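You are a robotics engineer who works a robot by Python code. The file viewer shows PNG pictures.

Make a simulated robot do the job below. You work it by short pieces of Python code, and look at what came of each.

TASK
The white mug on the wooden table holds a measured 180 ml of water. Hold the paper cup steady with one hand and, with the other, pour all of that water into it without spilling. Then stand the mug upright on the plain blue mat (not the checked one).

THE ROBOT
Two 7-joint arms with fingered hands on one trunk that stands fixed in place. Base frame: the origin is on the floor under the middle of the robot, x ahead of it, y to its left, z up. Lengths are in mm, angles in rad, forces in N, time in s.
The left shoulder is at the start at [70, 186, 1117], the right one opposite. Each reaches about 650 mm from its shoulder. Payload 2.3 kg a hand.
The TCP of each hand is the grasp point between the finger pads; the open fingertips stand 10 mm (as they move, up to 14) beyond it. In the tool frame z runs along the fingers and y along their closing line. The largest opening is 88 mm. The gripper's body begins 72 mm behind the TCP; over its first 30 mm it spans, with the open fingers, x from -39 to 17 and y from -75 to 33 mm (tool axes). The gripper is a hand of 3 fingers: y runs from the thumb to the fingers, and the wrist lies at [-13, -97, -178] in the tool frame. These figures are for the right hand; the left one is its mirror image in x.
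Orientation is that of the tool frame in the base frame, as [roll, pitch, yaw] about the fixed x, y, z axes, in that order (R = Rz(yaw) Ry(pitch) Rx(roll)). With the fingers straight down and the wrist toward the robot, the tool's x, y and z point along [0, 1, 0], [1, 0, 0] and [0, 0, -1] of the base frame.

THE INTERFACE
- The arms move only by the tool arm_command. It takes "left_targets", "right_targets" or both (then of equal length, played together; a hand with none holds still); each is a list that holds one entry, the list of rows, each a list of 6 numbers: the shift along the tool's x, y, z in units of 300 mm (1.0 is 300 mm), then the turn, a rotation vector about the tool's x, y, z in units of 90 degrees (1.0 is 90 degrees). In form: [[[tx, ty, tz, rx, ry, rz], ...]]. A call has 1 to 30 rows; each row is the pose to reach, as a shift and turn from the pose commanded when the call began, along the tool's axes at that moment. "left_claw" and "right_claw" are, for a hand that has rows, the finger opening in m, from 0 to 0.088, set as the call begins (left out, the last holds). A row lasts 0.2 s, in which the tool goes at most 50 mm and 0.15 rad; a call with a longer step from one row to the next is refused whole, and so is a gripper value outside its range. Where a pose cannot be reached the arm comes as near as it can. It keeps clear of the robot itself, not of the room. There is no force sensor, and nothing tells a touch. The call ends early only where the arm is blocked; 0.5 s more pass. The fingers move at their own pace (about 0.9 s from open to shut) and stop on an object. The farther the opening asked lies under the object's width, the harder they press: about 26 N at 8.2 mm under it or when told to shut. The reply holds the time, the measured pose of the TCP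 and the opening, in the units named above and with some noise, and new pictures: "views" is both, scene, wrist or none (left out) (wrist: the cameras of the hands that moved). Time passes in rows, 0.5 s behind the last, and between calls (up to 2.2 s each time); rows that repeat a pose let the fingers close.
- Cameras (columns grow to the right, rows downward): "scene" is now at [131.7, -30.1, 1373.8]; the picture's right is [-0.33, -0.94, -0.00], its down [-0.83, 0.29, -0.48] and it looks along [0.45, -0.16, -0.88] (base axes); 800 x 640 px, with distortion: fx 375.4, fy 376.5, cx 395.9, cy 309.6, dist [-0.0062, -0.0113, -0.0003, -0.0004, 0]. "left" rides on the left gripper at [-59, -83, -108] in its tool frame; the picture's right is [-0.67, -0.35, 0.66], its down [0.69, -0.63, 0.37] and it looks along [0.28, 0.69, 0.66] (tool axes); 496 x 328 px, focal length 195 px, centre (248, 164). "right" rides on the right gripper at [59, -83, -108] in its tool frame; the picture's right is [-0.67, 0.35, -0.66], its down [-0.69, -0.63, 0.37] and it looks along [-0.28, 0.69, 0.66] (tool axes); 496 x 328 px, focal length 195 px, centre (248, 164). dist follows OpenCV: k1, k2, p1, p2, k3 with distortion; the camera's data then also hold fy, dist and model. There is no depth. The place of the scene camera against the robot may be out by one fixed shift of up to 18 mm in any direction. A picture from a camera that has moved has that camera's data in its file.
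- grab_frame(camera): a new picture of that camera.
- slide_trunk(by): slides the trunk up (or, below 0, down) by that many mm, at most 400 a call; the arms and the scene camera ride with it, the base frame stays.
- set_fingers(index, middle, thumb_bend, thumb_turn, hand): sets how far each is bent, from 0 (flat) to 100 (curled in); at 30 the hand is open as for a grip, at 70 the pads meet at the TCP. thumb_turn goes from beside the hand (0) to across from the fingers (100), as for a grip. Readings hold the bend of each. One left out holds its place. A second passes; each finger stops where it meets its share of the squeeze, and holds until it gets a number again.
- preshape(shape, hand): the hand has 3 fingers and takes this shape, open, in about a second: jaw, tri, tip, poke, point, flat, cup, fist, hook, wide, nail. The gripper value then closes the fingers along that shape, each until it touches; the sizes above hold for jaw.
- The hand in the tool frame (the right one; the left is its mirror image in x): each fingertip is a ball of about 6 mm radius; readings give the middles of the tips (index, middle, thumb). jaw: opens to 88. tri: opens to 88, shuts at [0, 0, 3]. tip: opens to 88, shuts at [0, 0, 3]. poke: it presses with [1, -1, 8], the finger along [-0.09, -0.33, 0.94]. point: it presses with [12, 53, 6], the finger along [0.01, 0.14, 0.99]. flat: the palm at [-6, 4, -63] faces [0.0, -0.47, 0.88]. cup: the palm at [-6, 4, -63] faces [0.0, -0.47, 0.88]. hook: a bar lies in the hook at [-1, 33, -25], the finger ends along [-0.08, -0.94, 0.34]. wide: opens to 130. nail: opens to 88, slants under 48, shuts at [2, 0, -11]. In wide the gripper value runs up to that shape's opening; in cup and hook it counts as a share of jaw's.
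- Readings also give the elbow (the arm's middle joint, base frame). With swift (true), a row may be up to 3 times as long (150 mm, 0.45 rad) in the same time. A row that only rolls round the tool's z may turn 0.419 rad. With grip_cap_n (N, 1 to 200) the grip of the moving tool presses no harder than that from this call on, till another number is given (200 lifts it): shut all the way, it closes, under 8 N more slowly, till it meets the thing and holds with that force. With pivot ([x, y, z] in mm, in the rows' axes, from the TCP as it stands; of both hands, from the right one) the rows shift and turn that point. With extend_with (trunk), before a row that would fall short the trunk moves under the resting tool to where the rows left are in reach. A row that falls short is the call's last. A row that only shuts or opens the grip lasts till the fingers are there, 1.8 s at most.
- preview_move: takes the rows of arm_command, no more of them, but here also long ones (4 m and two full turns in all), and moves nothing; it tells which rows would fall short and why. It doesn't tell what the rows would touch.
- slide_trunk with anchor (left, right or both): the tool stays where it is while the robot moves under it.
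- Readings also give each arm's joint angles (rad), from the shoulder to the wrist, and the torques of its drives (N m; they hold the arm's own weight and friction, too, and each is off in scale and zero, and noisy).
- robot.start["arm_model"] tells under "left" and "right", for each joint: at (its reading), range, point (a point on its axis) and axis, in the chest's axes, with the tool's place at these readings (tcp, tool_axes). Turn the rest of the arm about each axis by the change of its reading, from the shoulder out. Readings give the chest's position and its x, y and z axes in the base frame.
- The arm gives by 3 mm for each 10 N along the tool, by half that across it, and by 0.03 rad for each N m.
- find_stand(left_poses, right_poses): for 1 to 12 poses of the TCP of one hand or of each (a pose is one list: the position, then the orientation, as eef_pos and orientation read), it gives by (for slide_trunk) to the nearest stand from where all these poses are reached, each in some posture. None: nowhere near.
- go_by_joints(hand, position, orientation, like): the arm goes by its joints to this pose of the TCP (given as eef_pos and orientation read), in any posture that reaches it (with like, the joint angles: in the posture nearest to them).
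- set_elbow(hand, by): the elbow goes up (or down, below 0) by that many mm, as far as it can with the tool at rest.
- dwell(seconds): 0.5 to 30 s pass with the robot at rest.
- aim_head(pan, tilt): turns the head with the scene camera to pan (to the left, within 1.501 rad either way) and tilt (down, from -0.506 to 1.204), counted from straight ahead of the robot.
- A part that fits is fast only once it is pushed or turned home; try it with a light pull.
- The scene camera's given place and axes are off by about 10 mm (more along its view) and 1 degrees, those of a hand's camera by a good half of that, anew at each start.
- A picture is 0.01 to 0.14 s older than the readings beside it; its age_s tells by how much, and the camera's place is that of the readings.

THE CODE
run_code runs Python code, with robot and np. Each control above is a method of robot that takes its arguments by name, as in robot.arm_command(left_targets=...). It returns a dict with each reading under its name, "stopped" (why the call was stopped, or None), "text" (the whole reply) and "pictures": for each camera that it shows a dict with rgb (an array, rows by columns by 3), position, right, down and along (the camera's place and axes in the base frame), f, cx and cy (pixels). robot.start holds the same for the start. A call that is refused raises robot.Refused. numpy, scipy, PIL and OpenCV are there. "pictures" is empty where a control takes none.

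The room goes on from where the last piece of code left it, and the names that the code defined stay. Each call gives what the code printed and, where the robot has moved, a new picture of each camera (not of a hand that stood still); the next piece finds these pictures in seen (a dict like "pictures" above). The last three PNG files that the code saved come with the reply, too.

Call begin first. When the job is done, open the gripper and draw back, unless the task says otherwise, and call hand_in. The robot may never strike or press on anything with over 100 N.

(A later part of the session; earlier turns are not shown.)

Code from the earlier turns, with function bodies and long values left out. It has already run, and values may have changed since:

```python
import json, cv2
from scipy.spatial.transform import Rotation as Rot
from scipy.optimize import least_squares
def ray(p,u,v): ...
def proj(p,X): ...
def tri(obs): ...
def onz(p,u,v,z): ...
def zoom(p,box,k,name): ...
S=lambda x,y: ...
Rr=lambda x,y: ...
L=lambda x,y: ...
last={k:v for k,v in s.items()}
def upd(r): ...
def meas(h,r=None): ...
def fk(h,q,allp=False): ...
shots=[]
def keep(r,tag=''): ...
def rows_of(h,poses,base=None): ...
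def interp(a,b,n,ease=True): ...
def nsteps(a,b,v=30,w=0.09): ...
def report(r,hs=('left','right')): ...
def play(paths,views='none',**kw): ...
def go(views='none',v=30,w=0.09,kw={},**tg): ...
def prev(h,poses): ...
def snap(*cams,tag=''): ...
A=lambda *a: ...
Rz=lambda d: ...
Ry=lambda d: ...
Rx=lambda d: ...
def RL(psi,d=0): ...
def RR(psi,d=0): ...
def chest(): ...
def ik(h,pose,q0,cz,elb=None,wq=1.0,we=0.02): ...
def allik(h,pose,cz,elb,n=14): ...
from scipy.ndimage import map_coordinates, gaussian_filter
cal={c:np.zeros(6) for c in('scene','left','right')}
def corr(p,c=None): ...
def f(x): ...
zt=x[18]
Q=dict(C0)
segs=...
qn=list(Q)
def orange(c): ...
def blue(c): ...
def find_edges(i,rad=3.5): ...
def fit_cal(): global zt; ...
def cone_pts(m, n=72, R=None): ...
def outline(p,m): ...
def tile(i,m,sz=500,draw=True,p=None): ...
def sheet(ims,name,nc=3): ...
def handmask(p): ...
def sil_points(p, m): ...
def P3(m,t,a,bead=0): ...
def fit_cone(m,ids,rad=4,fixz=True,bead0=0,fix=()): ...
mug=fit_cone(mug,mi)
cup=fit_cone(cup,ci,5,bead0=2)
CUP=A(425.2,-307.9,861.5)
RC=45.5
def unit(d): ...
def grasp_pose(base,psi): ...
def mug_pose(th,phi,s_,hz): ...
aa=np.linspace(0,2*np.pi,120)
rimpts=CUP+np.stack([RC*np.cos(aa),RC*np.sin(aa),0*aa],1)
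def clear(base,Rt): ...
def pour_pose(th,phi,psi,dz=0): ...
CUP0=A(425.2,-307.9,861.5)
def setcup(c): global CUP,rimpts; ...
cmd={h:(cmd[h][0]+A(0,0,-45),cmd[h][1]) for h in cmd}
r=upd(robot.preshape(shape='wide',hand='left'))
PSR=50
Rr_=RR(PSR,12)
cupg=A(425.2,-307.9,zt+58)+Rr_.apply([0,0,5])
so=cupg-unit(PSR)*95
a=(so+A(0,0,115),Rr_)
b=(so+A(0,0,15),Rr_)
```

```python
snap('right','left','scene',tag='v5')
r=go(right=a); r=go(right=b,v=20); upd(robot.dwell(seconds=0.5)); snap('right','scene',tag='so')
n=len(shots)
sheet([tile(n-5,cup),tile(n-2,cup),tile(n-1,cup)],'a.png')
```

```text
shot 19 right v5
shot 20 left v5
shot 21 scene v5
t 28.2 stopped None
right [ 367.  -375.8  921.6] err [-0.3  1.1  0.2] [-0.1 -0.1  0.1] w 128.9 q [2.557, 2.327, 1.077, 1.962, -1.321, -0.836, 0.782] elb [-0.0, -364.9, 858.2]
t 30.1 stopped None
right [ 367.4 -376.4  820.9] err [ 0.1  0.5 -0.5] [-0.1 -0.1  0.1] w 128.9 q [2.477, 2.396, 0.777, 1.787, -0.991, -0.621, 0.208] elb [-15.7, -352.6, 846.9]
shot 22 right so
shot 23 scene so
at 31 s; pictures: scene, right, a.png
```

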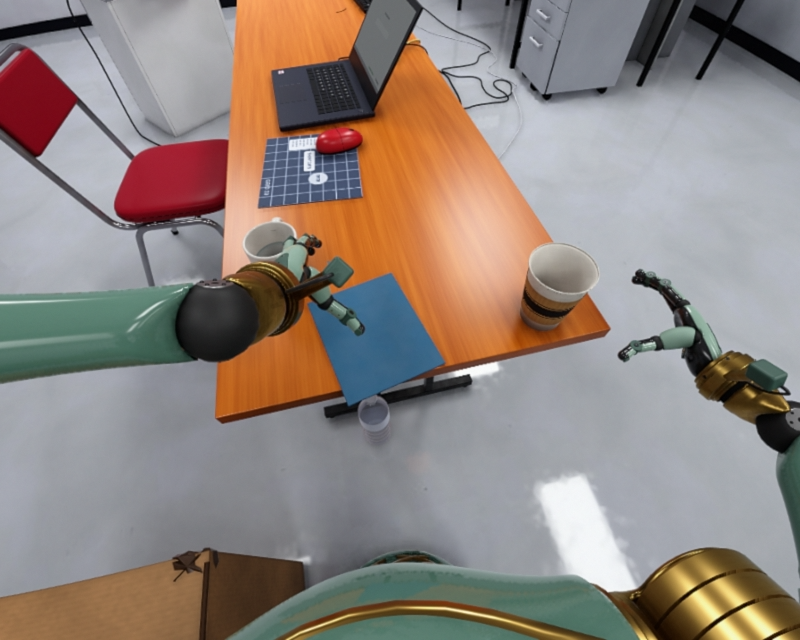

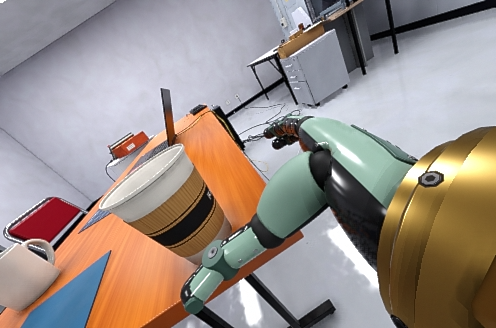

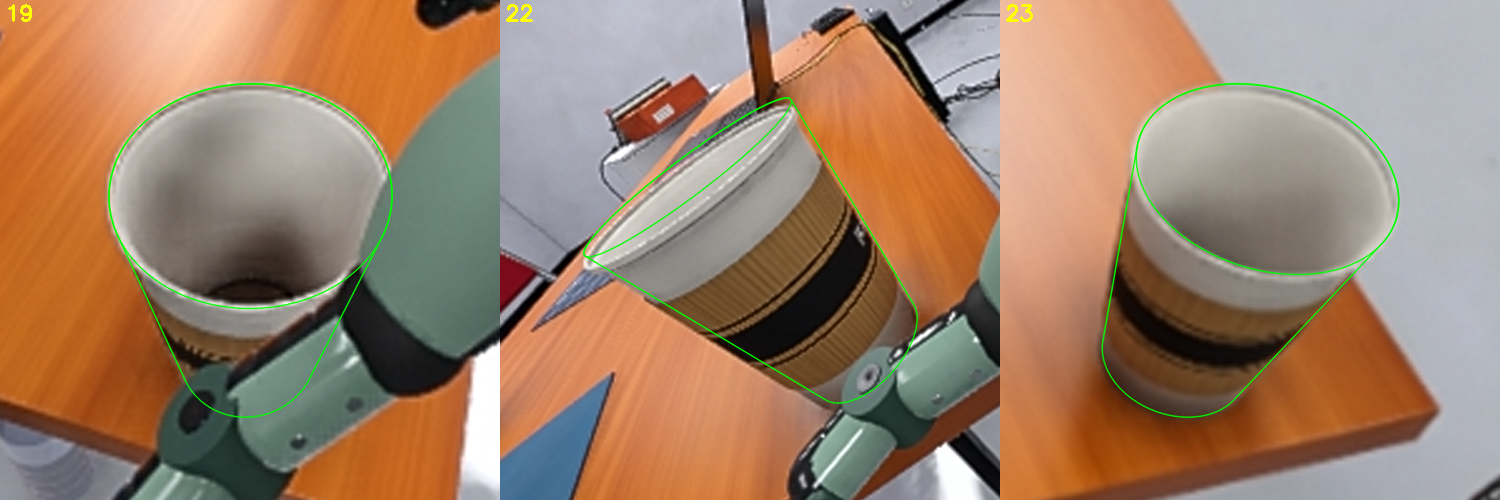

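```python
def tips(sh,h):
    rd=sh['rd']; p=np.array(rd[h+'_eef_pos']);R=Rot.from_euler('xyz',rd[h+'_orientation']); return p+R.apply(rd[h+'_fingertips'])
def tiptile(i,h,j,sz=375,w=60):
    sh=shots[i]; p=corr(sh); T=tips(sh,h); c=proj(p,T[j])[0]; k=sz/w
    Mx=np.array([[k,0,sz/2-k*c[0]],[0,k,sz/2-k*c[1]]]); im=cv2.warpAffine(p['rgb'],Mx,(sz,sz),flags=cv2.INTER_CUBIC)
    for pp,col in((p,(0,255,0)),(sh,(255,0,0))):
        for X in T:
            u=proj(pp,X)[0]@Mx[:,:2].T+Mx[:,2]; cv2.circle(im,tuple(map(int,u)),int(6*p['f']/((X-pp['position'])@pp['along'])*k),col,1,cv2.LINE_AA)
    cv2.putText(im,f'{i}{h}',(5,20),0,.7,(255,255,0),2); return im
sheet([tiptile(17,'right',0),tiptile(17,'right',2),tiptile(22,'right',0),tiptile(22,'right',2),tiptile(16,'left',0),tiptile(16,'left',2),tiptile(20,'left',0),tiptile(20,'left',2),tiptile(23,'right',0),tiptile(23,'right',2),tiptile(15,'left',2),tiptile(18,'right',2)],'a.png',4)
zoom(shots[22],(80,120,260,290),7,'b.png')
```

```text
at 31 s; pictures: a.png, b.png
```

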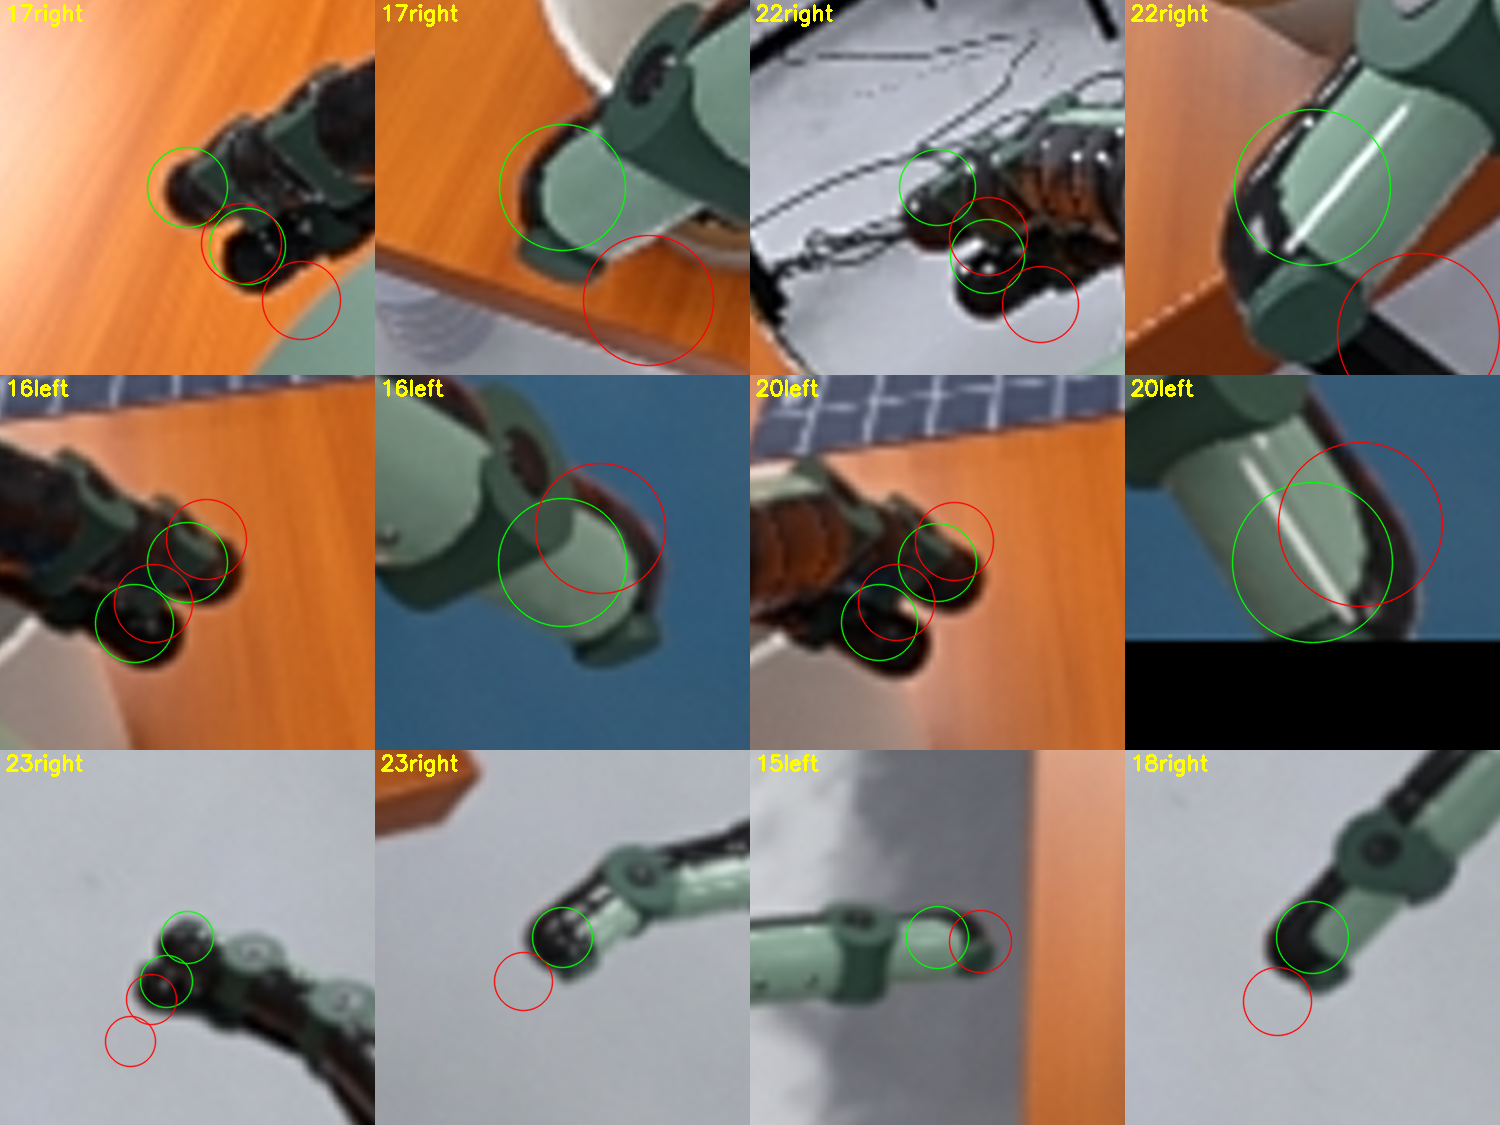

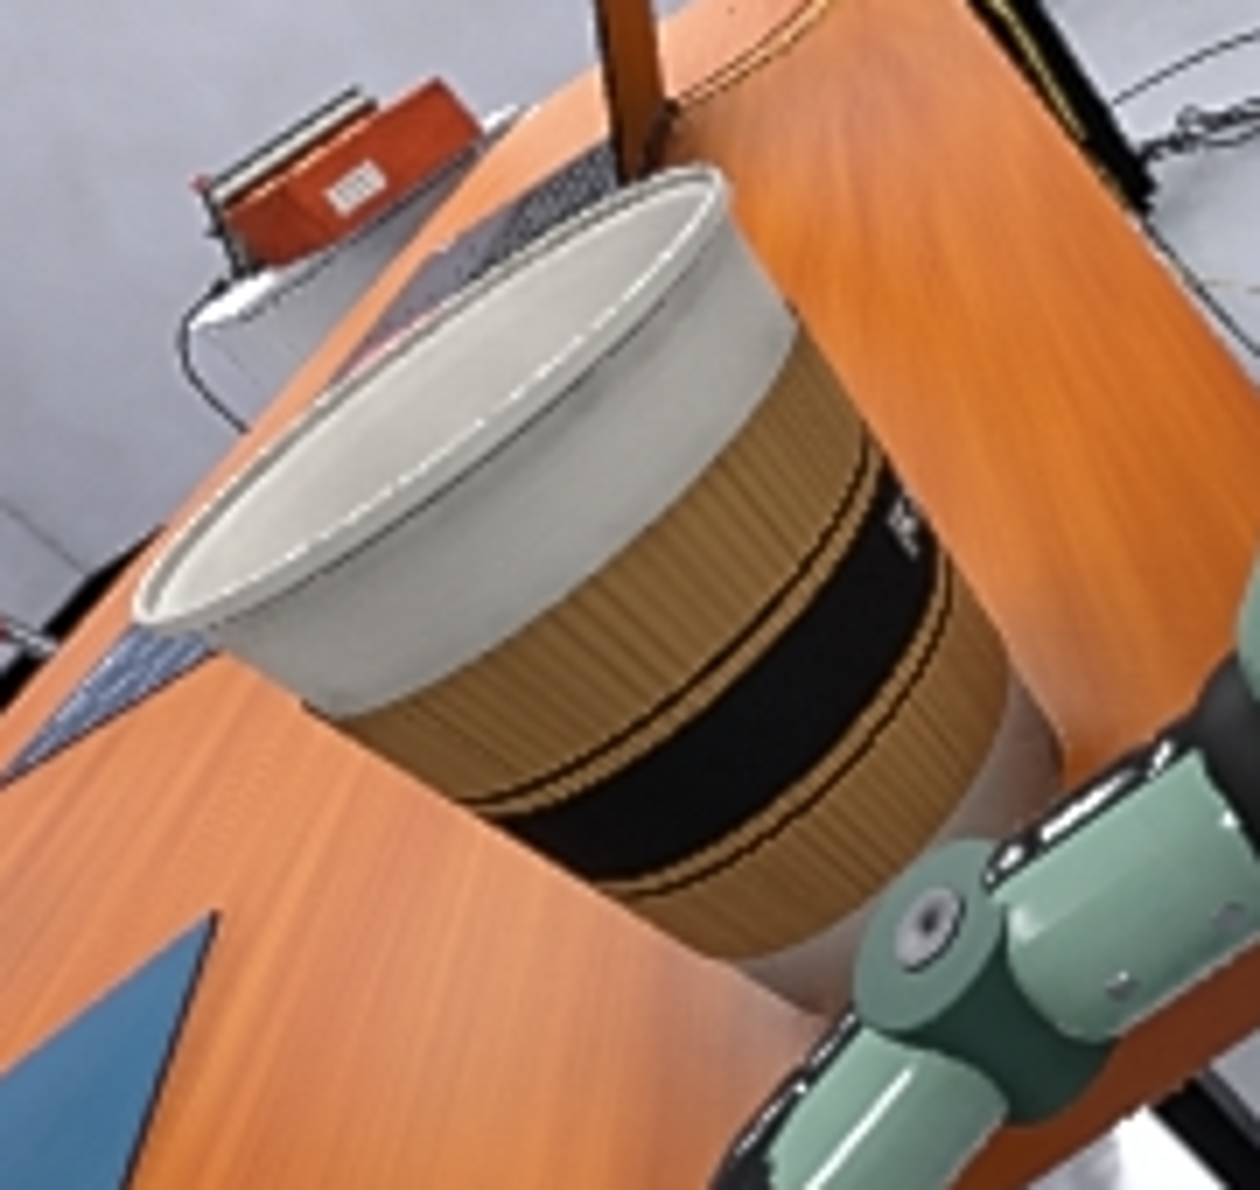

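```python
def cone_data(m,ids,rad=4,bead=0.5):
    dat=[]
    for i in ids:
        p=corr(shots[i]); im=p['rgb'].astype(float); H,W=im.shape[:2]; hm=handmask(p); cc=proj(p,[m[0],m[1],m[2]+m[3]/2])[0]; rows=[]
        for t,a_ in sil_points(p,m):
            u=proj(p,P3(m,t,a_,bead))[0]
            if not(7<u[0]<W-8 and 7<u[1]<H-8) or hm[int(u[1]),int(u[0])]: continue
            u2=proj(p,P3(m,t,a_+.01,bead) if t in(0,1) else P3(m,t+.01,a_,bead))[0]; d=(u2-u)/np.linalg.norm(u2-u); nn=np.array([-d[1],d[0]]); nn*=np.sign(nn@(u-cc))
            ss=np.arange(-rad,rad+.01,.25)
            c=np.stack([map_coordinates(im[...,k],[u[1]+ss*nn[1],u[0]+ss*nn[0]],order=1) for k in range(3)],1)
            g=(c[:,0]-c[:,2])/(c[:,0]+c[:,2]+1)
            if g[-1]<0.3 or g[0]>0.2: continue
            g=c[:,0]-c[:,2]; g=(g-g[0])/(g[-1]-g[0]); k=np.where((g[:-1]<.5)&(g[1:]>=.5))[0]
            if len(k)!=1: continue
            k=k[0]; rows.append((t,a_,*(u+nn*(ss[k]+.25*(.5-g[k])/(g[k+1]-g[k]))),*nn))
        if rows: dat.append((i,np.array(rows)))
    return dat
def curve_d(U,pts):
    a_=U[:-1];d=U[1:]-U[:-1]; out=[]
    for q in pts:
        t=np.clip(((q-a_)*d).sum(1)/((d*d).sum(1)+1e-12),0,1); e=q-a_-t[:,None]*d; k=np.argmin((e*e).sum(1)); out.append((e[k,0]*d[k,1]-e[k,1]*d[k,0])/np.linalg.norm(d[k]))
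    return np.array(out)
Z=lambda l,o,k:np.array(l)/k+o-.5
man=[(22,'rim',Z([(135,605),(172,538),(245,455),(330,388),(440,305),(560,228),(650,178),(700,166),(725,182),(290,558),(480,422),(580,350),(660,275)],A(80,120),7)),
     (22,'wall',Z([(225,655),(300,700),(750,975),(810,1010),(745,235),(785,300),(1020,680),(1055,745)],A(80,120),7))]
def man_res(p,m,kind,pts):
    if kind=='rim':
        a_=np.linspace(0,2*np.pi,91); return curve_d(proj(p,P3(m,np.ones(91),a_,m[6])),pts)
    C=p['position']; a0=np.arctan2(C[1]-m[1],C[0]-m[0]); rc=m[4]+(m[5]-m[4])*(C[2]-m[2])/m[3]; al=np.arccos(rc/np.hypot(C[0]-m[0],C[1]-m[1]))
    return curve_d(proj(p,P3(m,A(.999,0,0,.999),A(a0+al,a0+al,a0-al,a0-al))),pts)
def joint(use,mi,ci,man):
    global zt,mug,cup
    E={i:find_edges(i) for i in use}; E={i:e for i,e in E.items() if len(e)}; N={}
    for i in E:
        p=shots[i]; M=np.array([p['right'],p['down'],p['along']]).T
        d=np.array([np.linalg.solve(M,ray(p,u,v)[1]) for _,u,v in E[i]]); N[i]=d/d[:,2:]
    dm=cone_data(mug,mi); dc=cone_data(cup,ci,5,1); allu=sorted(set(use+mi+ci+[m[0] for m in man])); nq=2*len(qn)
    def f(x):
        cs={c:x[i*6:i*6+6] for i,c in enumerate(cal)}; z0=x[18]; mm=np.r_[x[19:21],z0,x[21:25]]; cc=np.r_[x[25:27],z0,x[27:31]]; q=x[31:31+nq].reshape(-1,2); pe=x[31+nq:].reshape(-1,6); e=[]
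        P={i:corr(shots[i],cs[shots[i]['cam']]+pe[k]) for k,i in enumerate(allu)}
        Aa=np.array([np.r_[q[qn.index(a_)],z0+(0 if a_[:3]=='tab' else 1.5)] for a_,b_ in segs]);Bb=np.array([np.r_[q[qn.index(b_)],z0+(0 if a_[:3]=='tab' else 1.5)] for a_,b_ in segs])
        for i in E:
            p=P[i]; M=np.array([p['right'],p['down'],p['along']]); ls=np.cross((Aa-p['position'])@M.T,(Bb-p['position'])@M.T); ls/=np.linalg.norm(ls[:,:2],axis=1)[:,None]
            e.append((ls[E[i][:,0].astype(int)]*N[i]).sum(1)*p['f']/0.6)
        for m,dat in((mm,dm),(cc,dc)):
            for i,r_ in dat: e.append(((proj(P[i],P3(m,r_[:,0],r_[:,1],m[6]))-r_[:,2:4])*r_[:,4:]).sum(1)/.8)
        for i,kind,pts in man: e.append(man_res(P[i],cc,kind,pts)/.5)
        for c in cs: e+=[cs[c][:3]/(0.012 if c=='scene' else .007),cs[c][3:]/(12 if c=='scene' else 4)]
        e+=[(pe/A(.001,.001,.001,.3,.3,.3)).ravel(),((q-np.array([Q[n] for n in qn]))/30).ravel()]
        return np.concatenate(e)
    x0=np.r_[np.concatenate(list(cal.values())),zt,mug[[0,1,3,4,5]],.5,cup[[0,1,3,4,5]],1,np.concatenate([Q[n] for n in qn]),np.zeros(6*len(allu))]
    rs=least_squares(f,x0,loss='soft_l1',x_scale='jac',max_nfev=12); x=rs.x
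    for i,c in enumerate(cal): cal[c]=x[i*6:i*6+6]; print(c,np.degrees(cal[c][:3]).round(2),cal[c][3:].round(1))
    zt=x[18]; mug=np.r_[x[19:21],zt,x[21:24]]; cup=np.r_[x[25:27],zt,x[27:30]]
    for j,n in enumerate(qn): Q[n]=x[31+2*j:33+2*j]
    print('zt',zt.round(1),'mug',mug.round(1),x[24].round(1),'cup',cup.round(1),x[30].round(1),'sd',np.sqrt(np.diag(np.linalg.inv(rs.jac.T@rs.jac)))[18:28].round(1))
use=[1,2,7,8,9,10,11,13,14,15,16,17,19,20,22,23]; mi=[1,2,7,8,9,10,13,15,17,19]; ci=[1,9,11,14,15,17,19,23]
joint(use,mi,ci,man)
sheet([tile(19,cup),tile(22,cup),tile(23,cup)],'a.png')
```

```text
scene [-0.22 -0.93  1.14] [10.9  3.6 11.9]
left [-0.62  0.43 -0.69] [ 0.7 -5.6 -1.6]
right [-0.23  0.4  -1.19] [ 6.9  7.6 -3.4]
zt 748.6 mug [590.4  78.2 748.6  95.3  37.7  39.9] 0.5 cup [ 425.4 -308.   748.6  112.2   29.2   43.7] 1.7 sd [0.9 1.2 0.6 0.6 0.2 0.3 0.4 1.  0.6 0.5]
at 31 s; pictures: a.png
```

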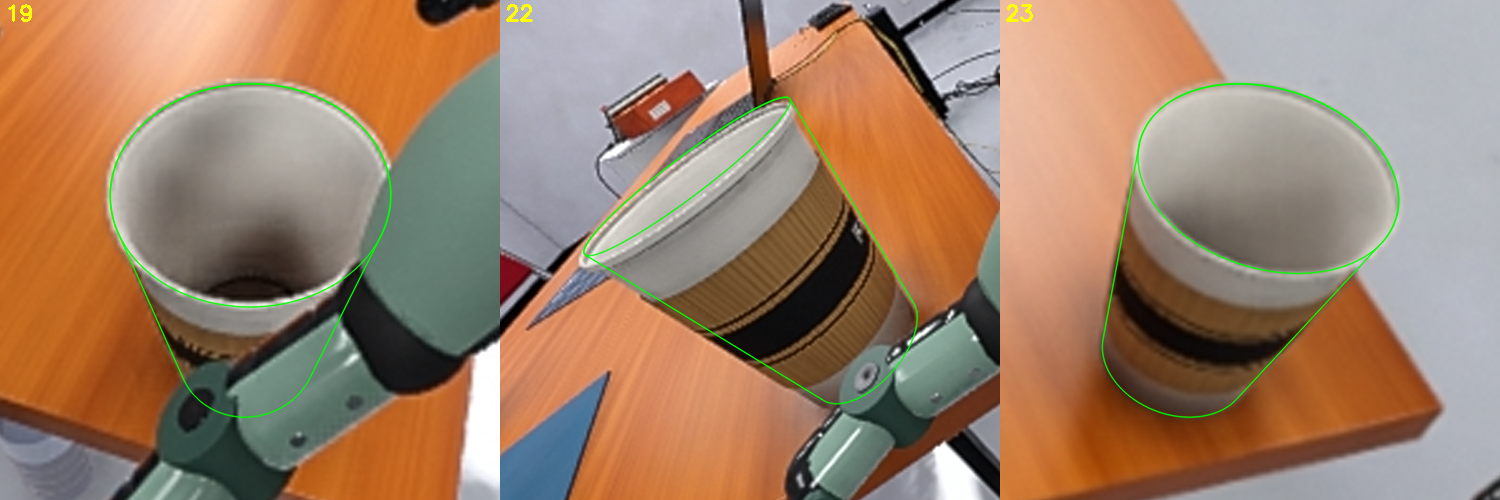

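```python
p=corr(shots[22])
f=lambda x:np.concatenate([man_res(p,np.r_[x,cup[3:],1.5],k,pts) for _,k,pts in man])
rs=least_squares(f,cup[:3]); print(rs.x.round(1),np.abs(rs.fun).max())
cupg=A(424.8,-307.5,749+58)+Rr_.apply([0,0,5])
mid=(cupg-unit(PSR)*45,Rr_)
r=go(right=mid,v=12); r=go(right=(cupg,Rr_),v=10); upd(robot.dwell(seconds=0.5)); snap('right','scene',tag='cupin')
n=len(shots); sheet([tile(n-2,cup,700),tile(n-1,cup,700)],'a.png',2)
```

```text
[ 424.5 -306.3  747. ] 1.3851478756539088
t 32.4 stopped None
right [ 398.7 -336.7  805.7] err [-0.3  1.5 -0.3] [-0.2 -0.1  0.1] w 128.9 q [2.519, 2.311, 0.538, 1.85, -0.991, -0.365, 0.204] elb [1.6, -363.6, 850.5]
t 34.5 stopped None
right [ 427.1 -303.   806.3] err [-0.8  0.8  0.3] [-0.2 -0.1  0.1] w 128.9 q [2.595, 2.138, 0.291, 1.906, -1.018, -0.091, 0.311] elb [30.0, -384.8, 868.5]
shot 24 right cupin
shot 25 scene cupin
at 35 s; pictures: scene, right, a.png
```

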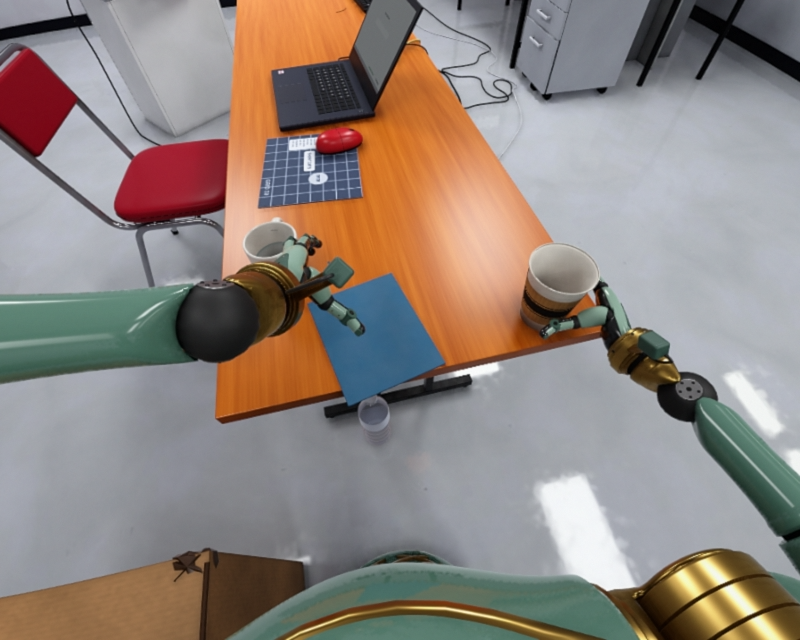

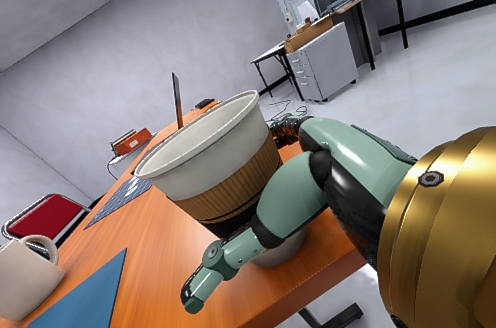

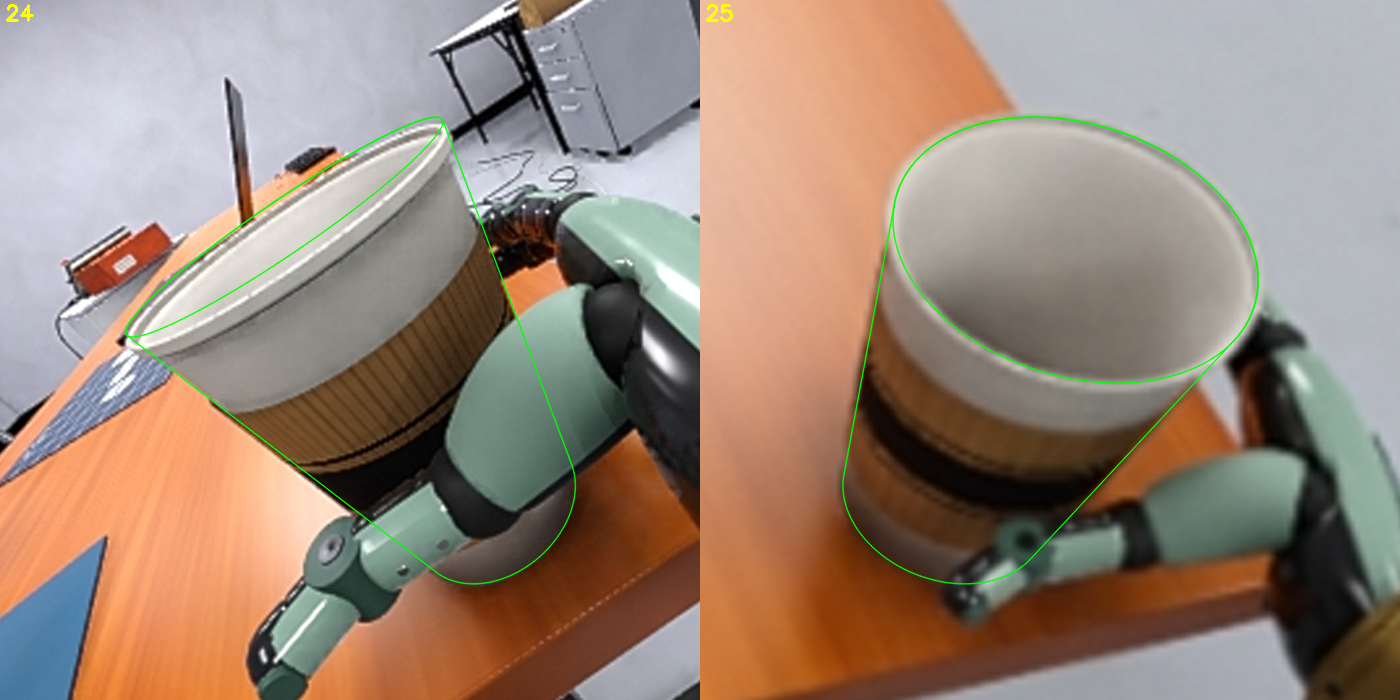

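```python
r=play({'right':[cmd['right']]*4},right_claw=0.090,grip_cap_n=4); print(last['right_fingertips'],last['right_bend'])
snap('right','scene',tag='c90')
r=play({'right':[cmd['right']]*12},right_claw=0.0,grip_cap_n=4); print(r['text'])
snap('right','scene',tag='cgrip')
n=len(shots); sheet([tile(n-4,cup,600),tile(n-3,cup,600),tile(n-2,cup,600),tile(n-1,cup,600)],'a.png',2)
```

```text
t 36.9 stopped None
right [ 427.1 -302.8  806. ] err [-0.8  1.   0. ] [-0.2 -0.1  0.1] w 91.3 q [2.595, 2.14, 0.29, 1.906, -1.019, -0.091, 0.311] elb [30.0, -384.8, 868.5]
[[4.6, 51.0, 2.1], [-9.0, 51.6, 2.7], [0.1, -49.6, 0.7]] [29.0, 29.0, 38.0, 97.0]
shot 26 right c90
shot 27 scene c90
t 39.7 stopped None
right [ 427.1 -302.8  806. ] err [-0.8  1.   0. ] [-0.2 -0.1  0.1] w 74.6 q [2.597, 2.14, 0.29, 1.906, -1.019, -0.091, 0.311] elb [30.0, -384.8, 868.5]
time_s: 39.7
left_eef_pos: [439.0, -16.6, 886.6]
left_orientation: [3.14, 0.612, 1.828]
left_grip_width: 129.2
left_shape: wide
left_bend: [13.0, 15.0, 0.0, 100.0]
left_fingertips: [[-4.6, 69.5, -11.5], [9.3, 70.8, -10.7], [0.4, -71.8, -13.5]]
left_joint angles: [2.208, 0.4, 1.054, 2.021, 1.045, 0.852, -0.731]
left_joint torques: [5.61, 0.62, 2.66, -0.88, -0.38, 0.03, 0.04]
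left_elbow: [252.0, 253.5, 1104.0]
right_eef_pos: [427.1, -302.8, 806.0]
right_orientation: [3.126, -1.359, 0.889]
right_grip_width: 74.6
right_shape: wide
right_bend: [35.0, 43.0, 34.0, 98.0]
right_fingertips: [[4.4, 42.8, 3.3], [-8.9, 34.8, 3.9], [0.6, -46.1, 2.7]]
right_joint angles: [2.597, 2.14, 0.29, 1.906, -1.019, -0.091, 0.311]
right_joint torques: [1.53, -3.69, 2.83, 1.41, 0.11, 0.25, 0.07]
right_elbow: [30.0, -384.8, 868.5]
right joints allow a turn about the tool's z of: [0.349, -0.698]
trunk travel left (down, up): [-540.0, 300.0]
chest position: [4.0, -2.8, 981.3]
chest axes: [[1.0, 0.0, -0.0035], [0.0, 1.0, 0.0022], [0.0035, -0.0022, 1.0]]
head pan, tilt: [-0.202, 0.948]
shot 28 right cgrip
shot 29 scene cgrip
at 40 s; pictures: scene, right, a.png
```

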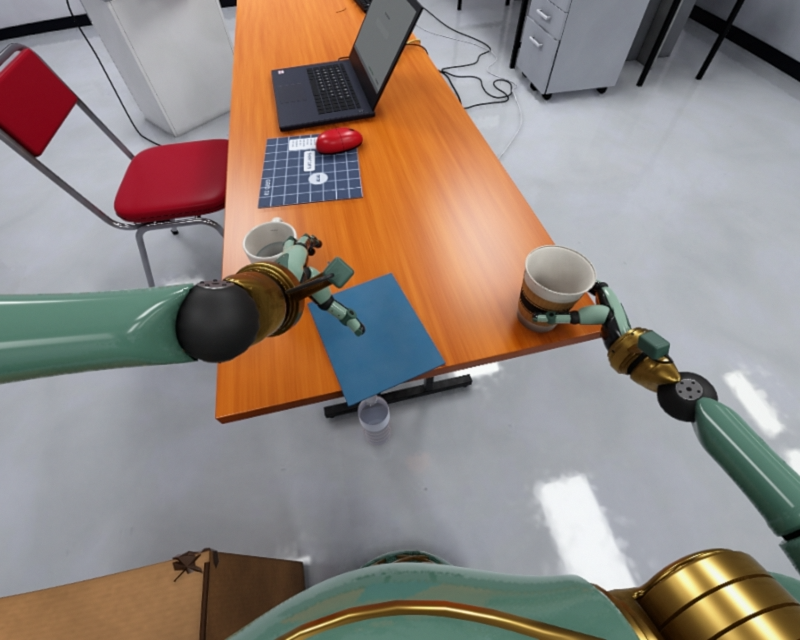

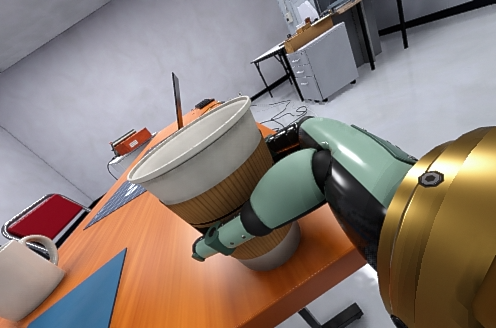

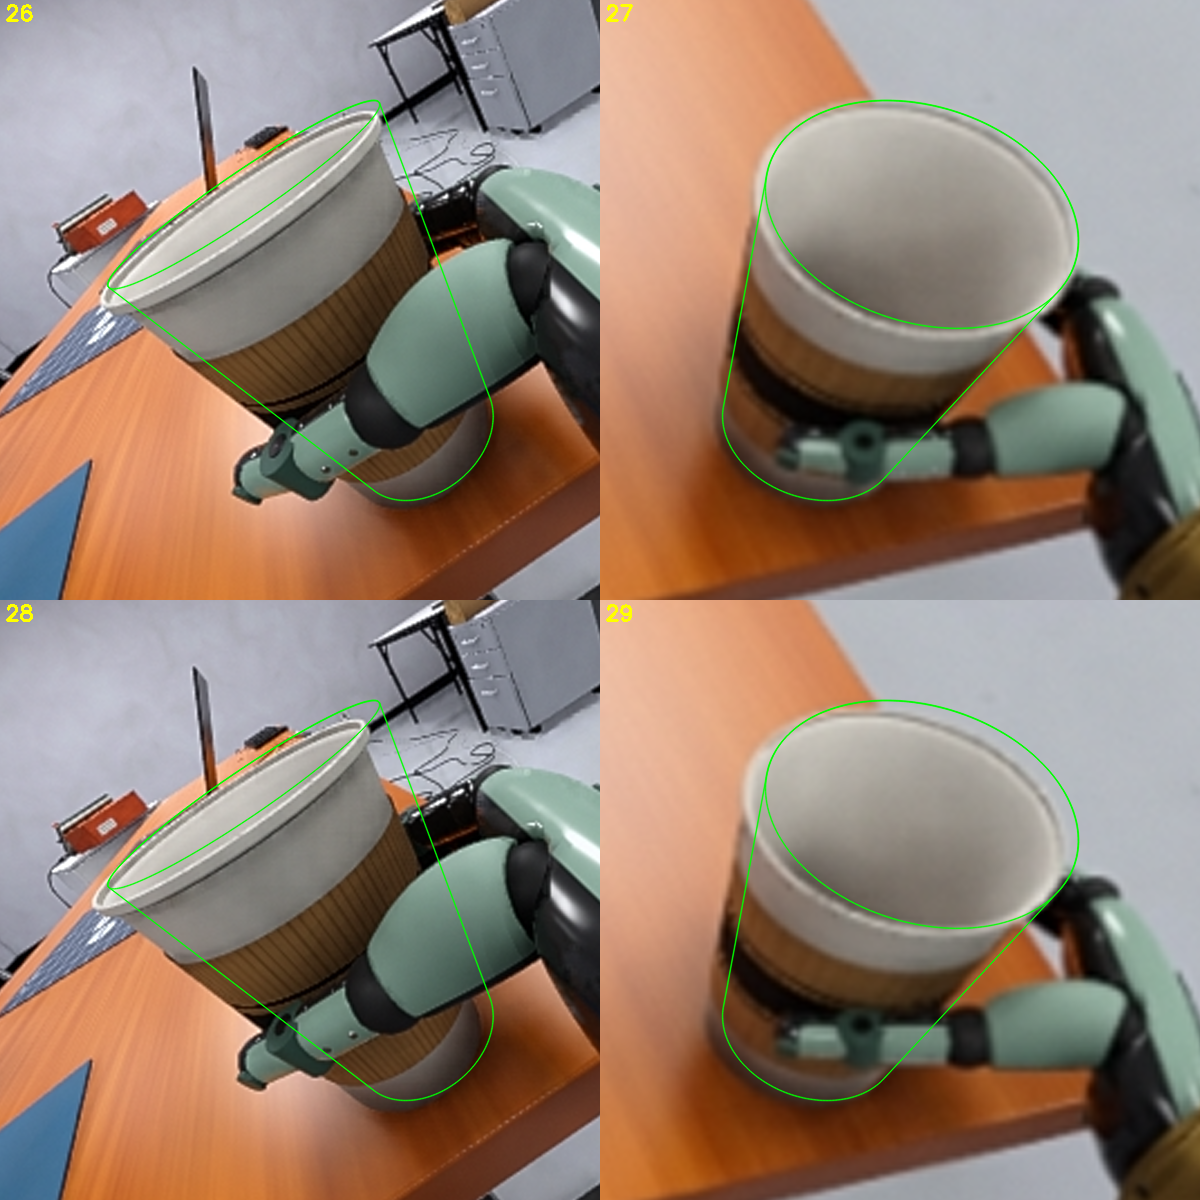

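```python
zoom(shots[28],(115,85,315,285),6,'a.png'); zoom(shots[29],(500,230,620,345),10,'b.png'); zoom(shots[24],(115,85,315,285),6,'c.png')
```

```text
at 40 s; pictures: a.png, b.png, c.png
```

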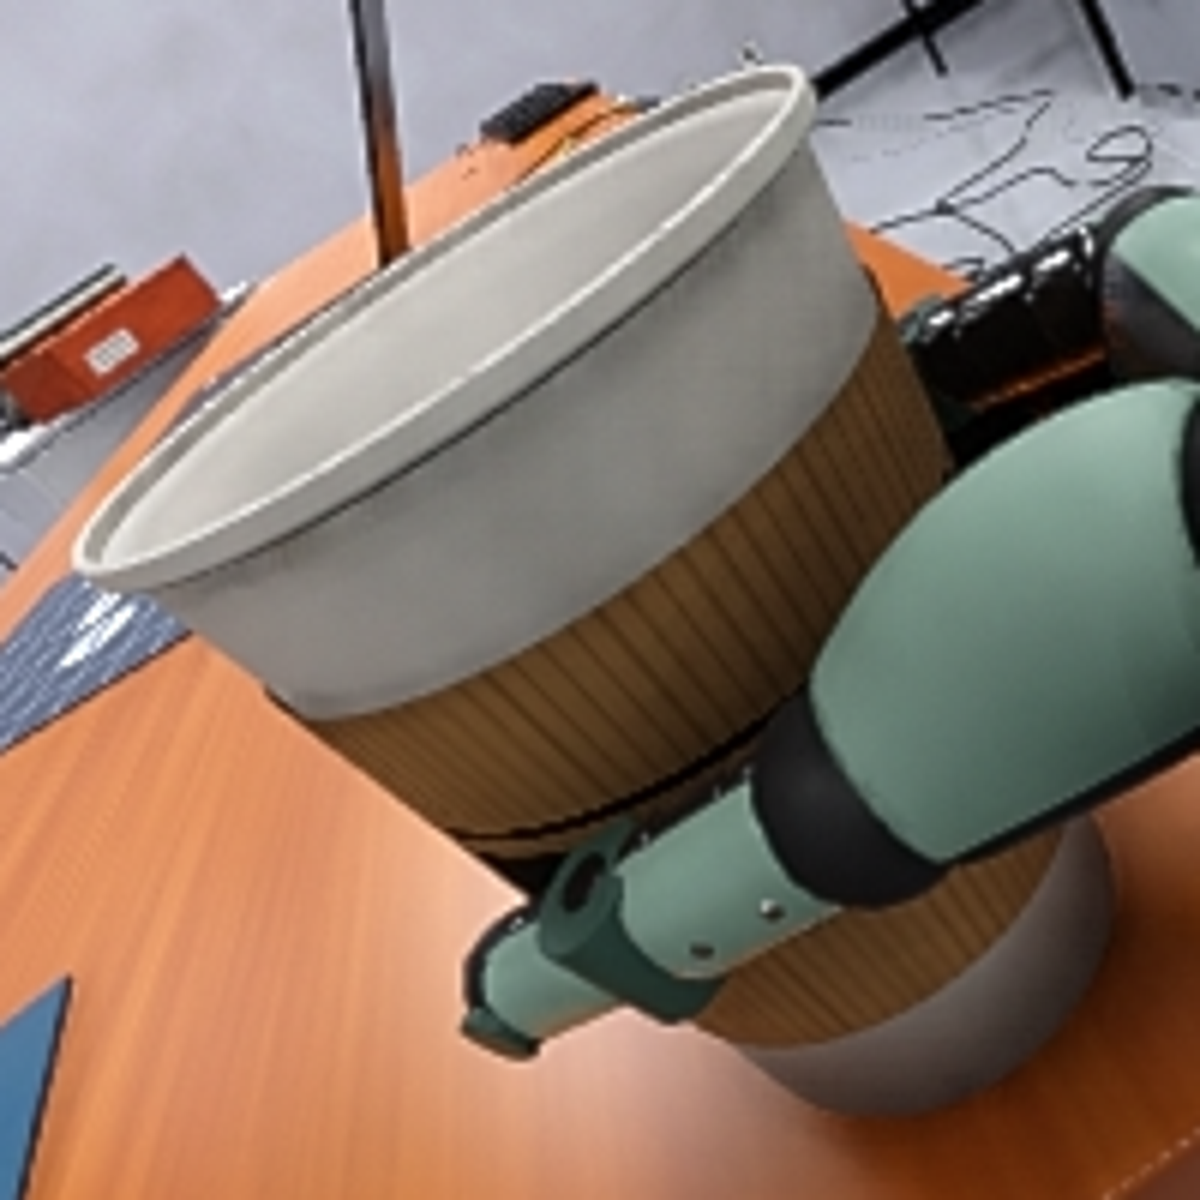

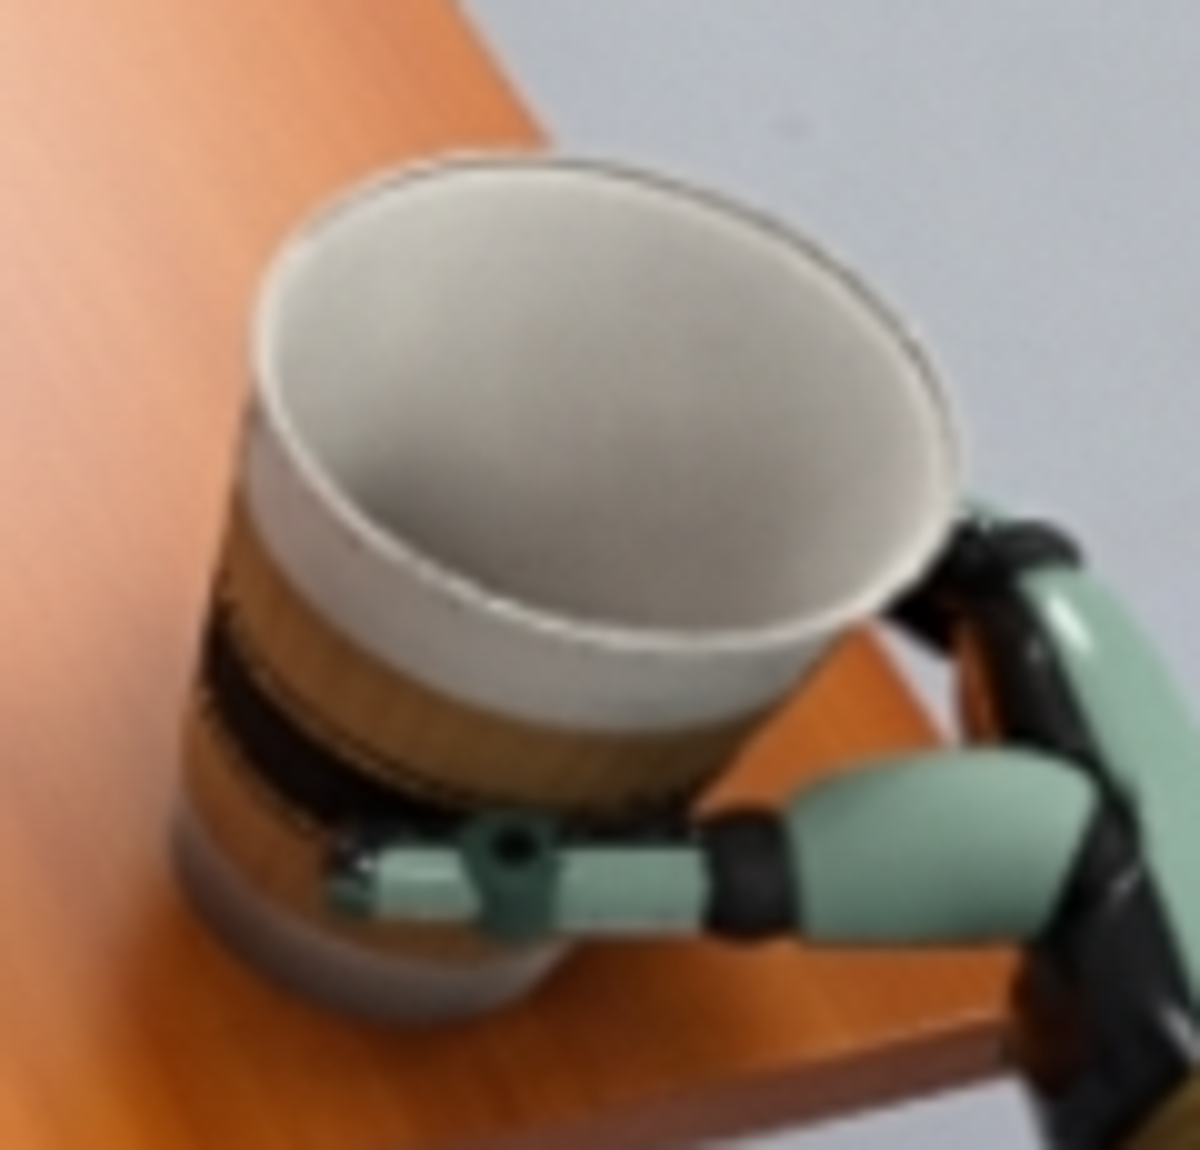

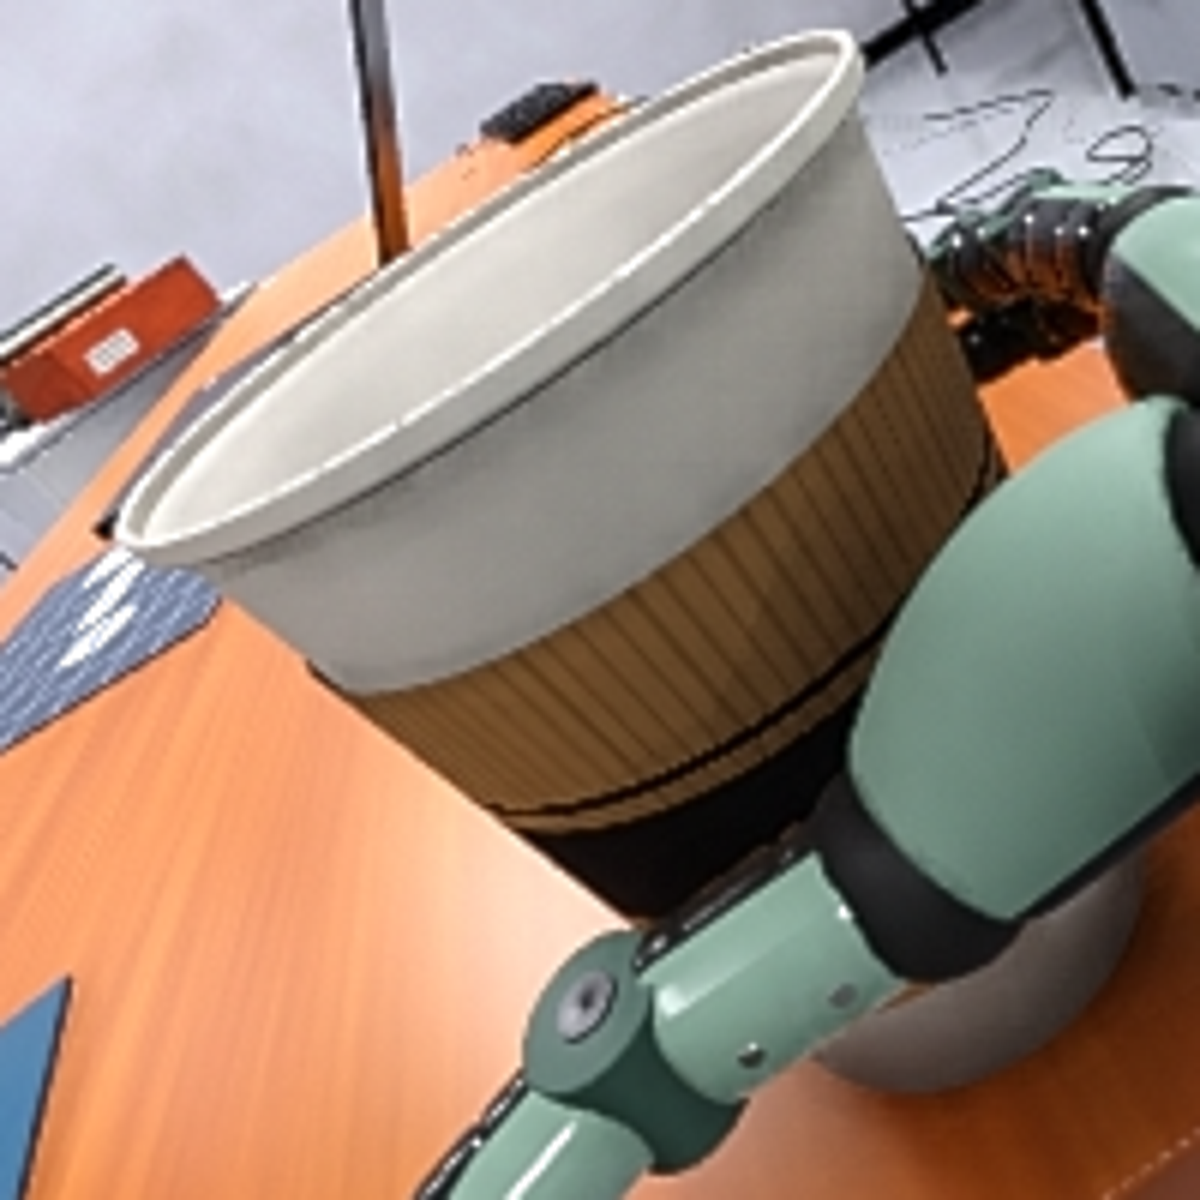

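```python
g0=cmd['right']; up=A(0,0,5); sh=A(3,37,0)
p1=(g0[0]+up,g0[1]); p2=(g0[0]+up+sh,g0[1]); p3=(g0[0]+sh,g0[1])
path=interp(g0,p1,4)+interp(p1,p2,12)+interp(p2,p3,5)
prev('right',path)
r=play({'right':path}); upd(robot.dwell(seconds=0.5)); print(last['right_fingertips'],last['right_bend']); snap('right','scene',tag='cmoved')
cup2=cup.copy(); cup2[:2]=[425,-267]
n=len(shots); sheet([tile(n-2,cup2,700),tile(n-1,cup2,700)],'a.png',2)
```

```text
every row is in reach
right fingertips at the last pose, as now bent (base frame): [[466.0, -289.0, 810.0], [458.0, -287.0, 797.0], [396.0, -234.0, 805.0]]
t 44.0 stopped None
right [ 429.3 -265.7  806.1] err [-1.6  1.1  0.1] [-0.2 -0.1  0.1] w 75.3 q [2.611, 1.965, 0.082, 2.03, -0.955, 0.204, 0.328] elb [49.2, -398.2, 894.4]
[[5.5, 42.0, 4.2], [-8.9, 34.8, 3.9], [-1.9, -45.8, 3.4]] [35.0, 44.0, 33.0, 98.0]
shot 30 right cmoved
shot 31 scene cmoved
at 45 s; pictures: scene, right, a.png
```

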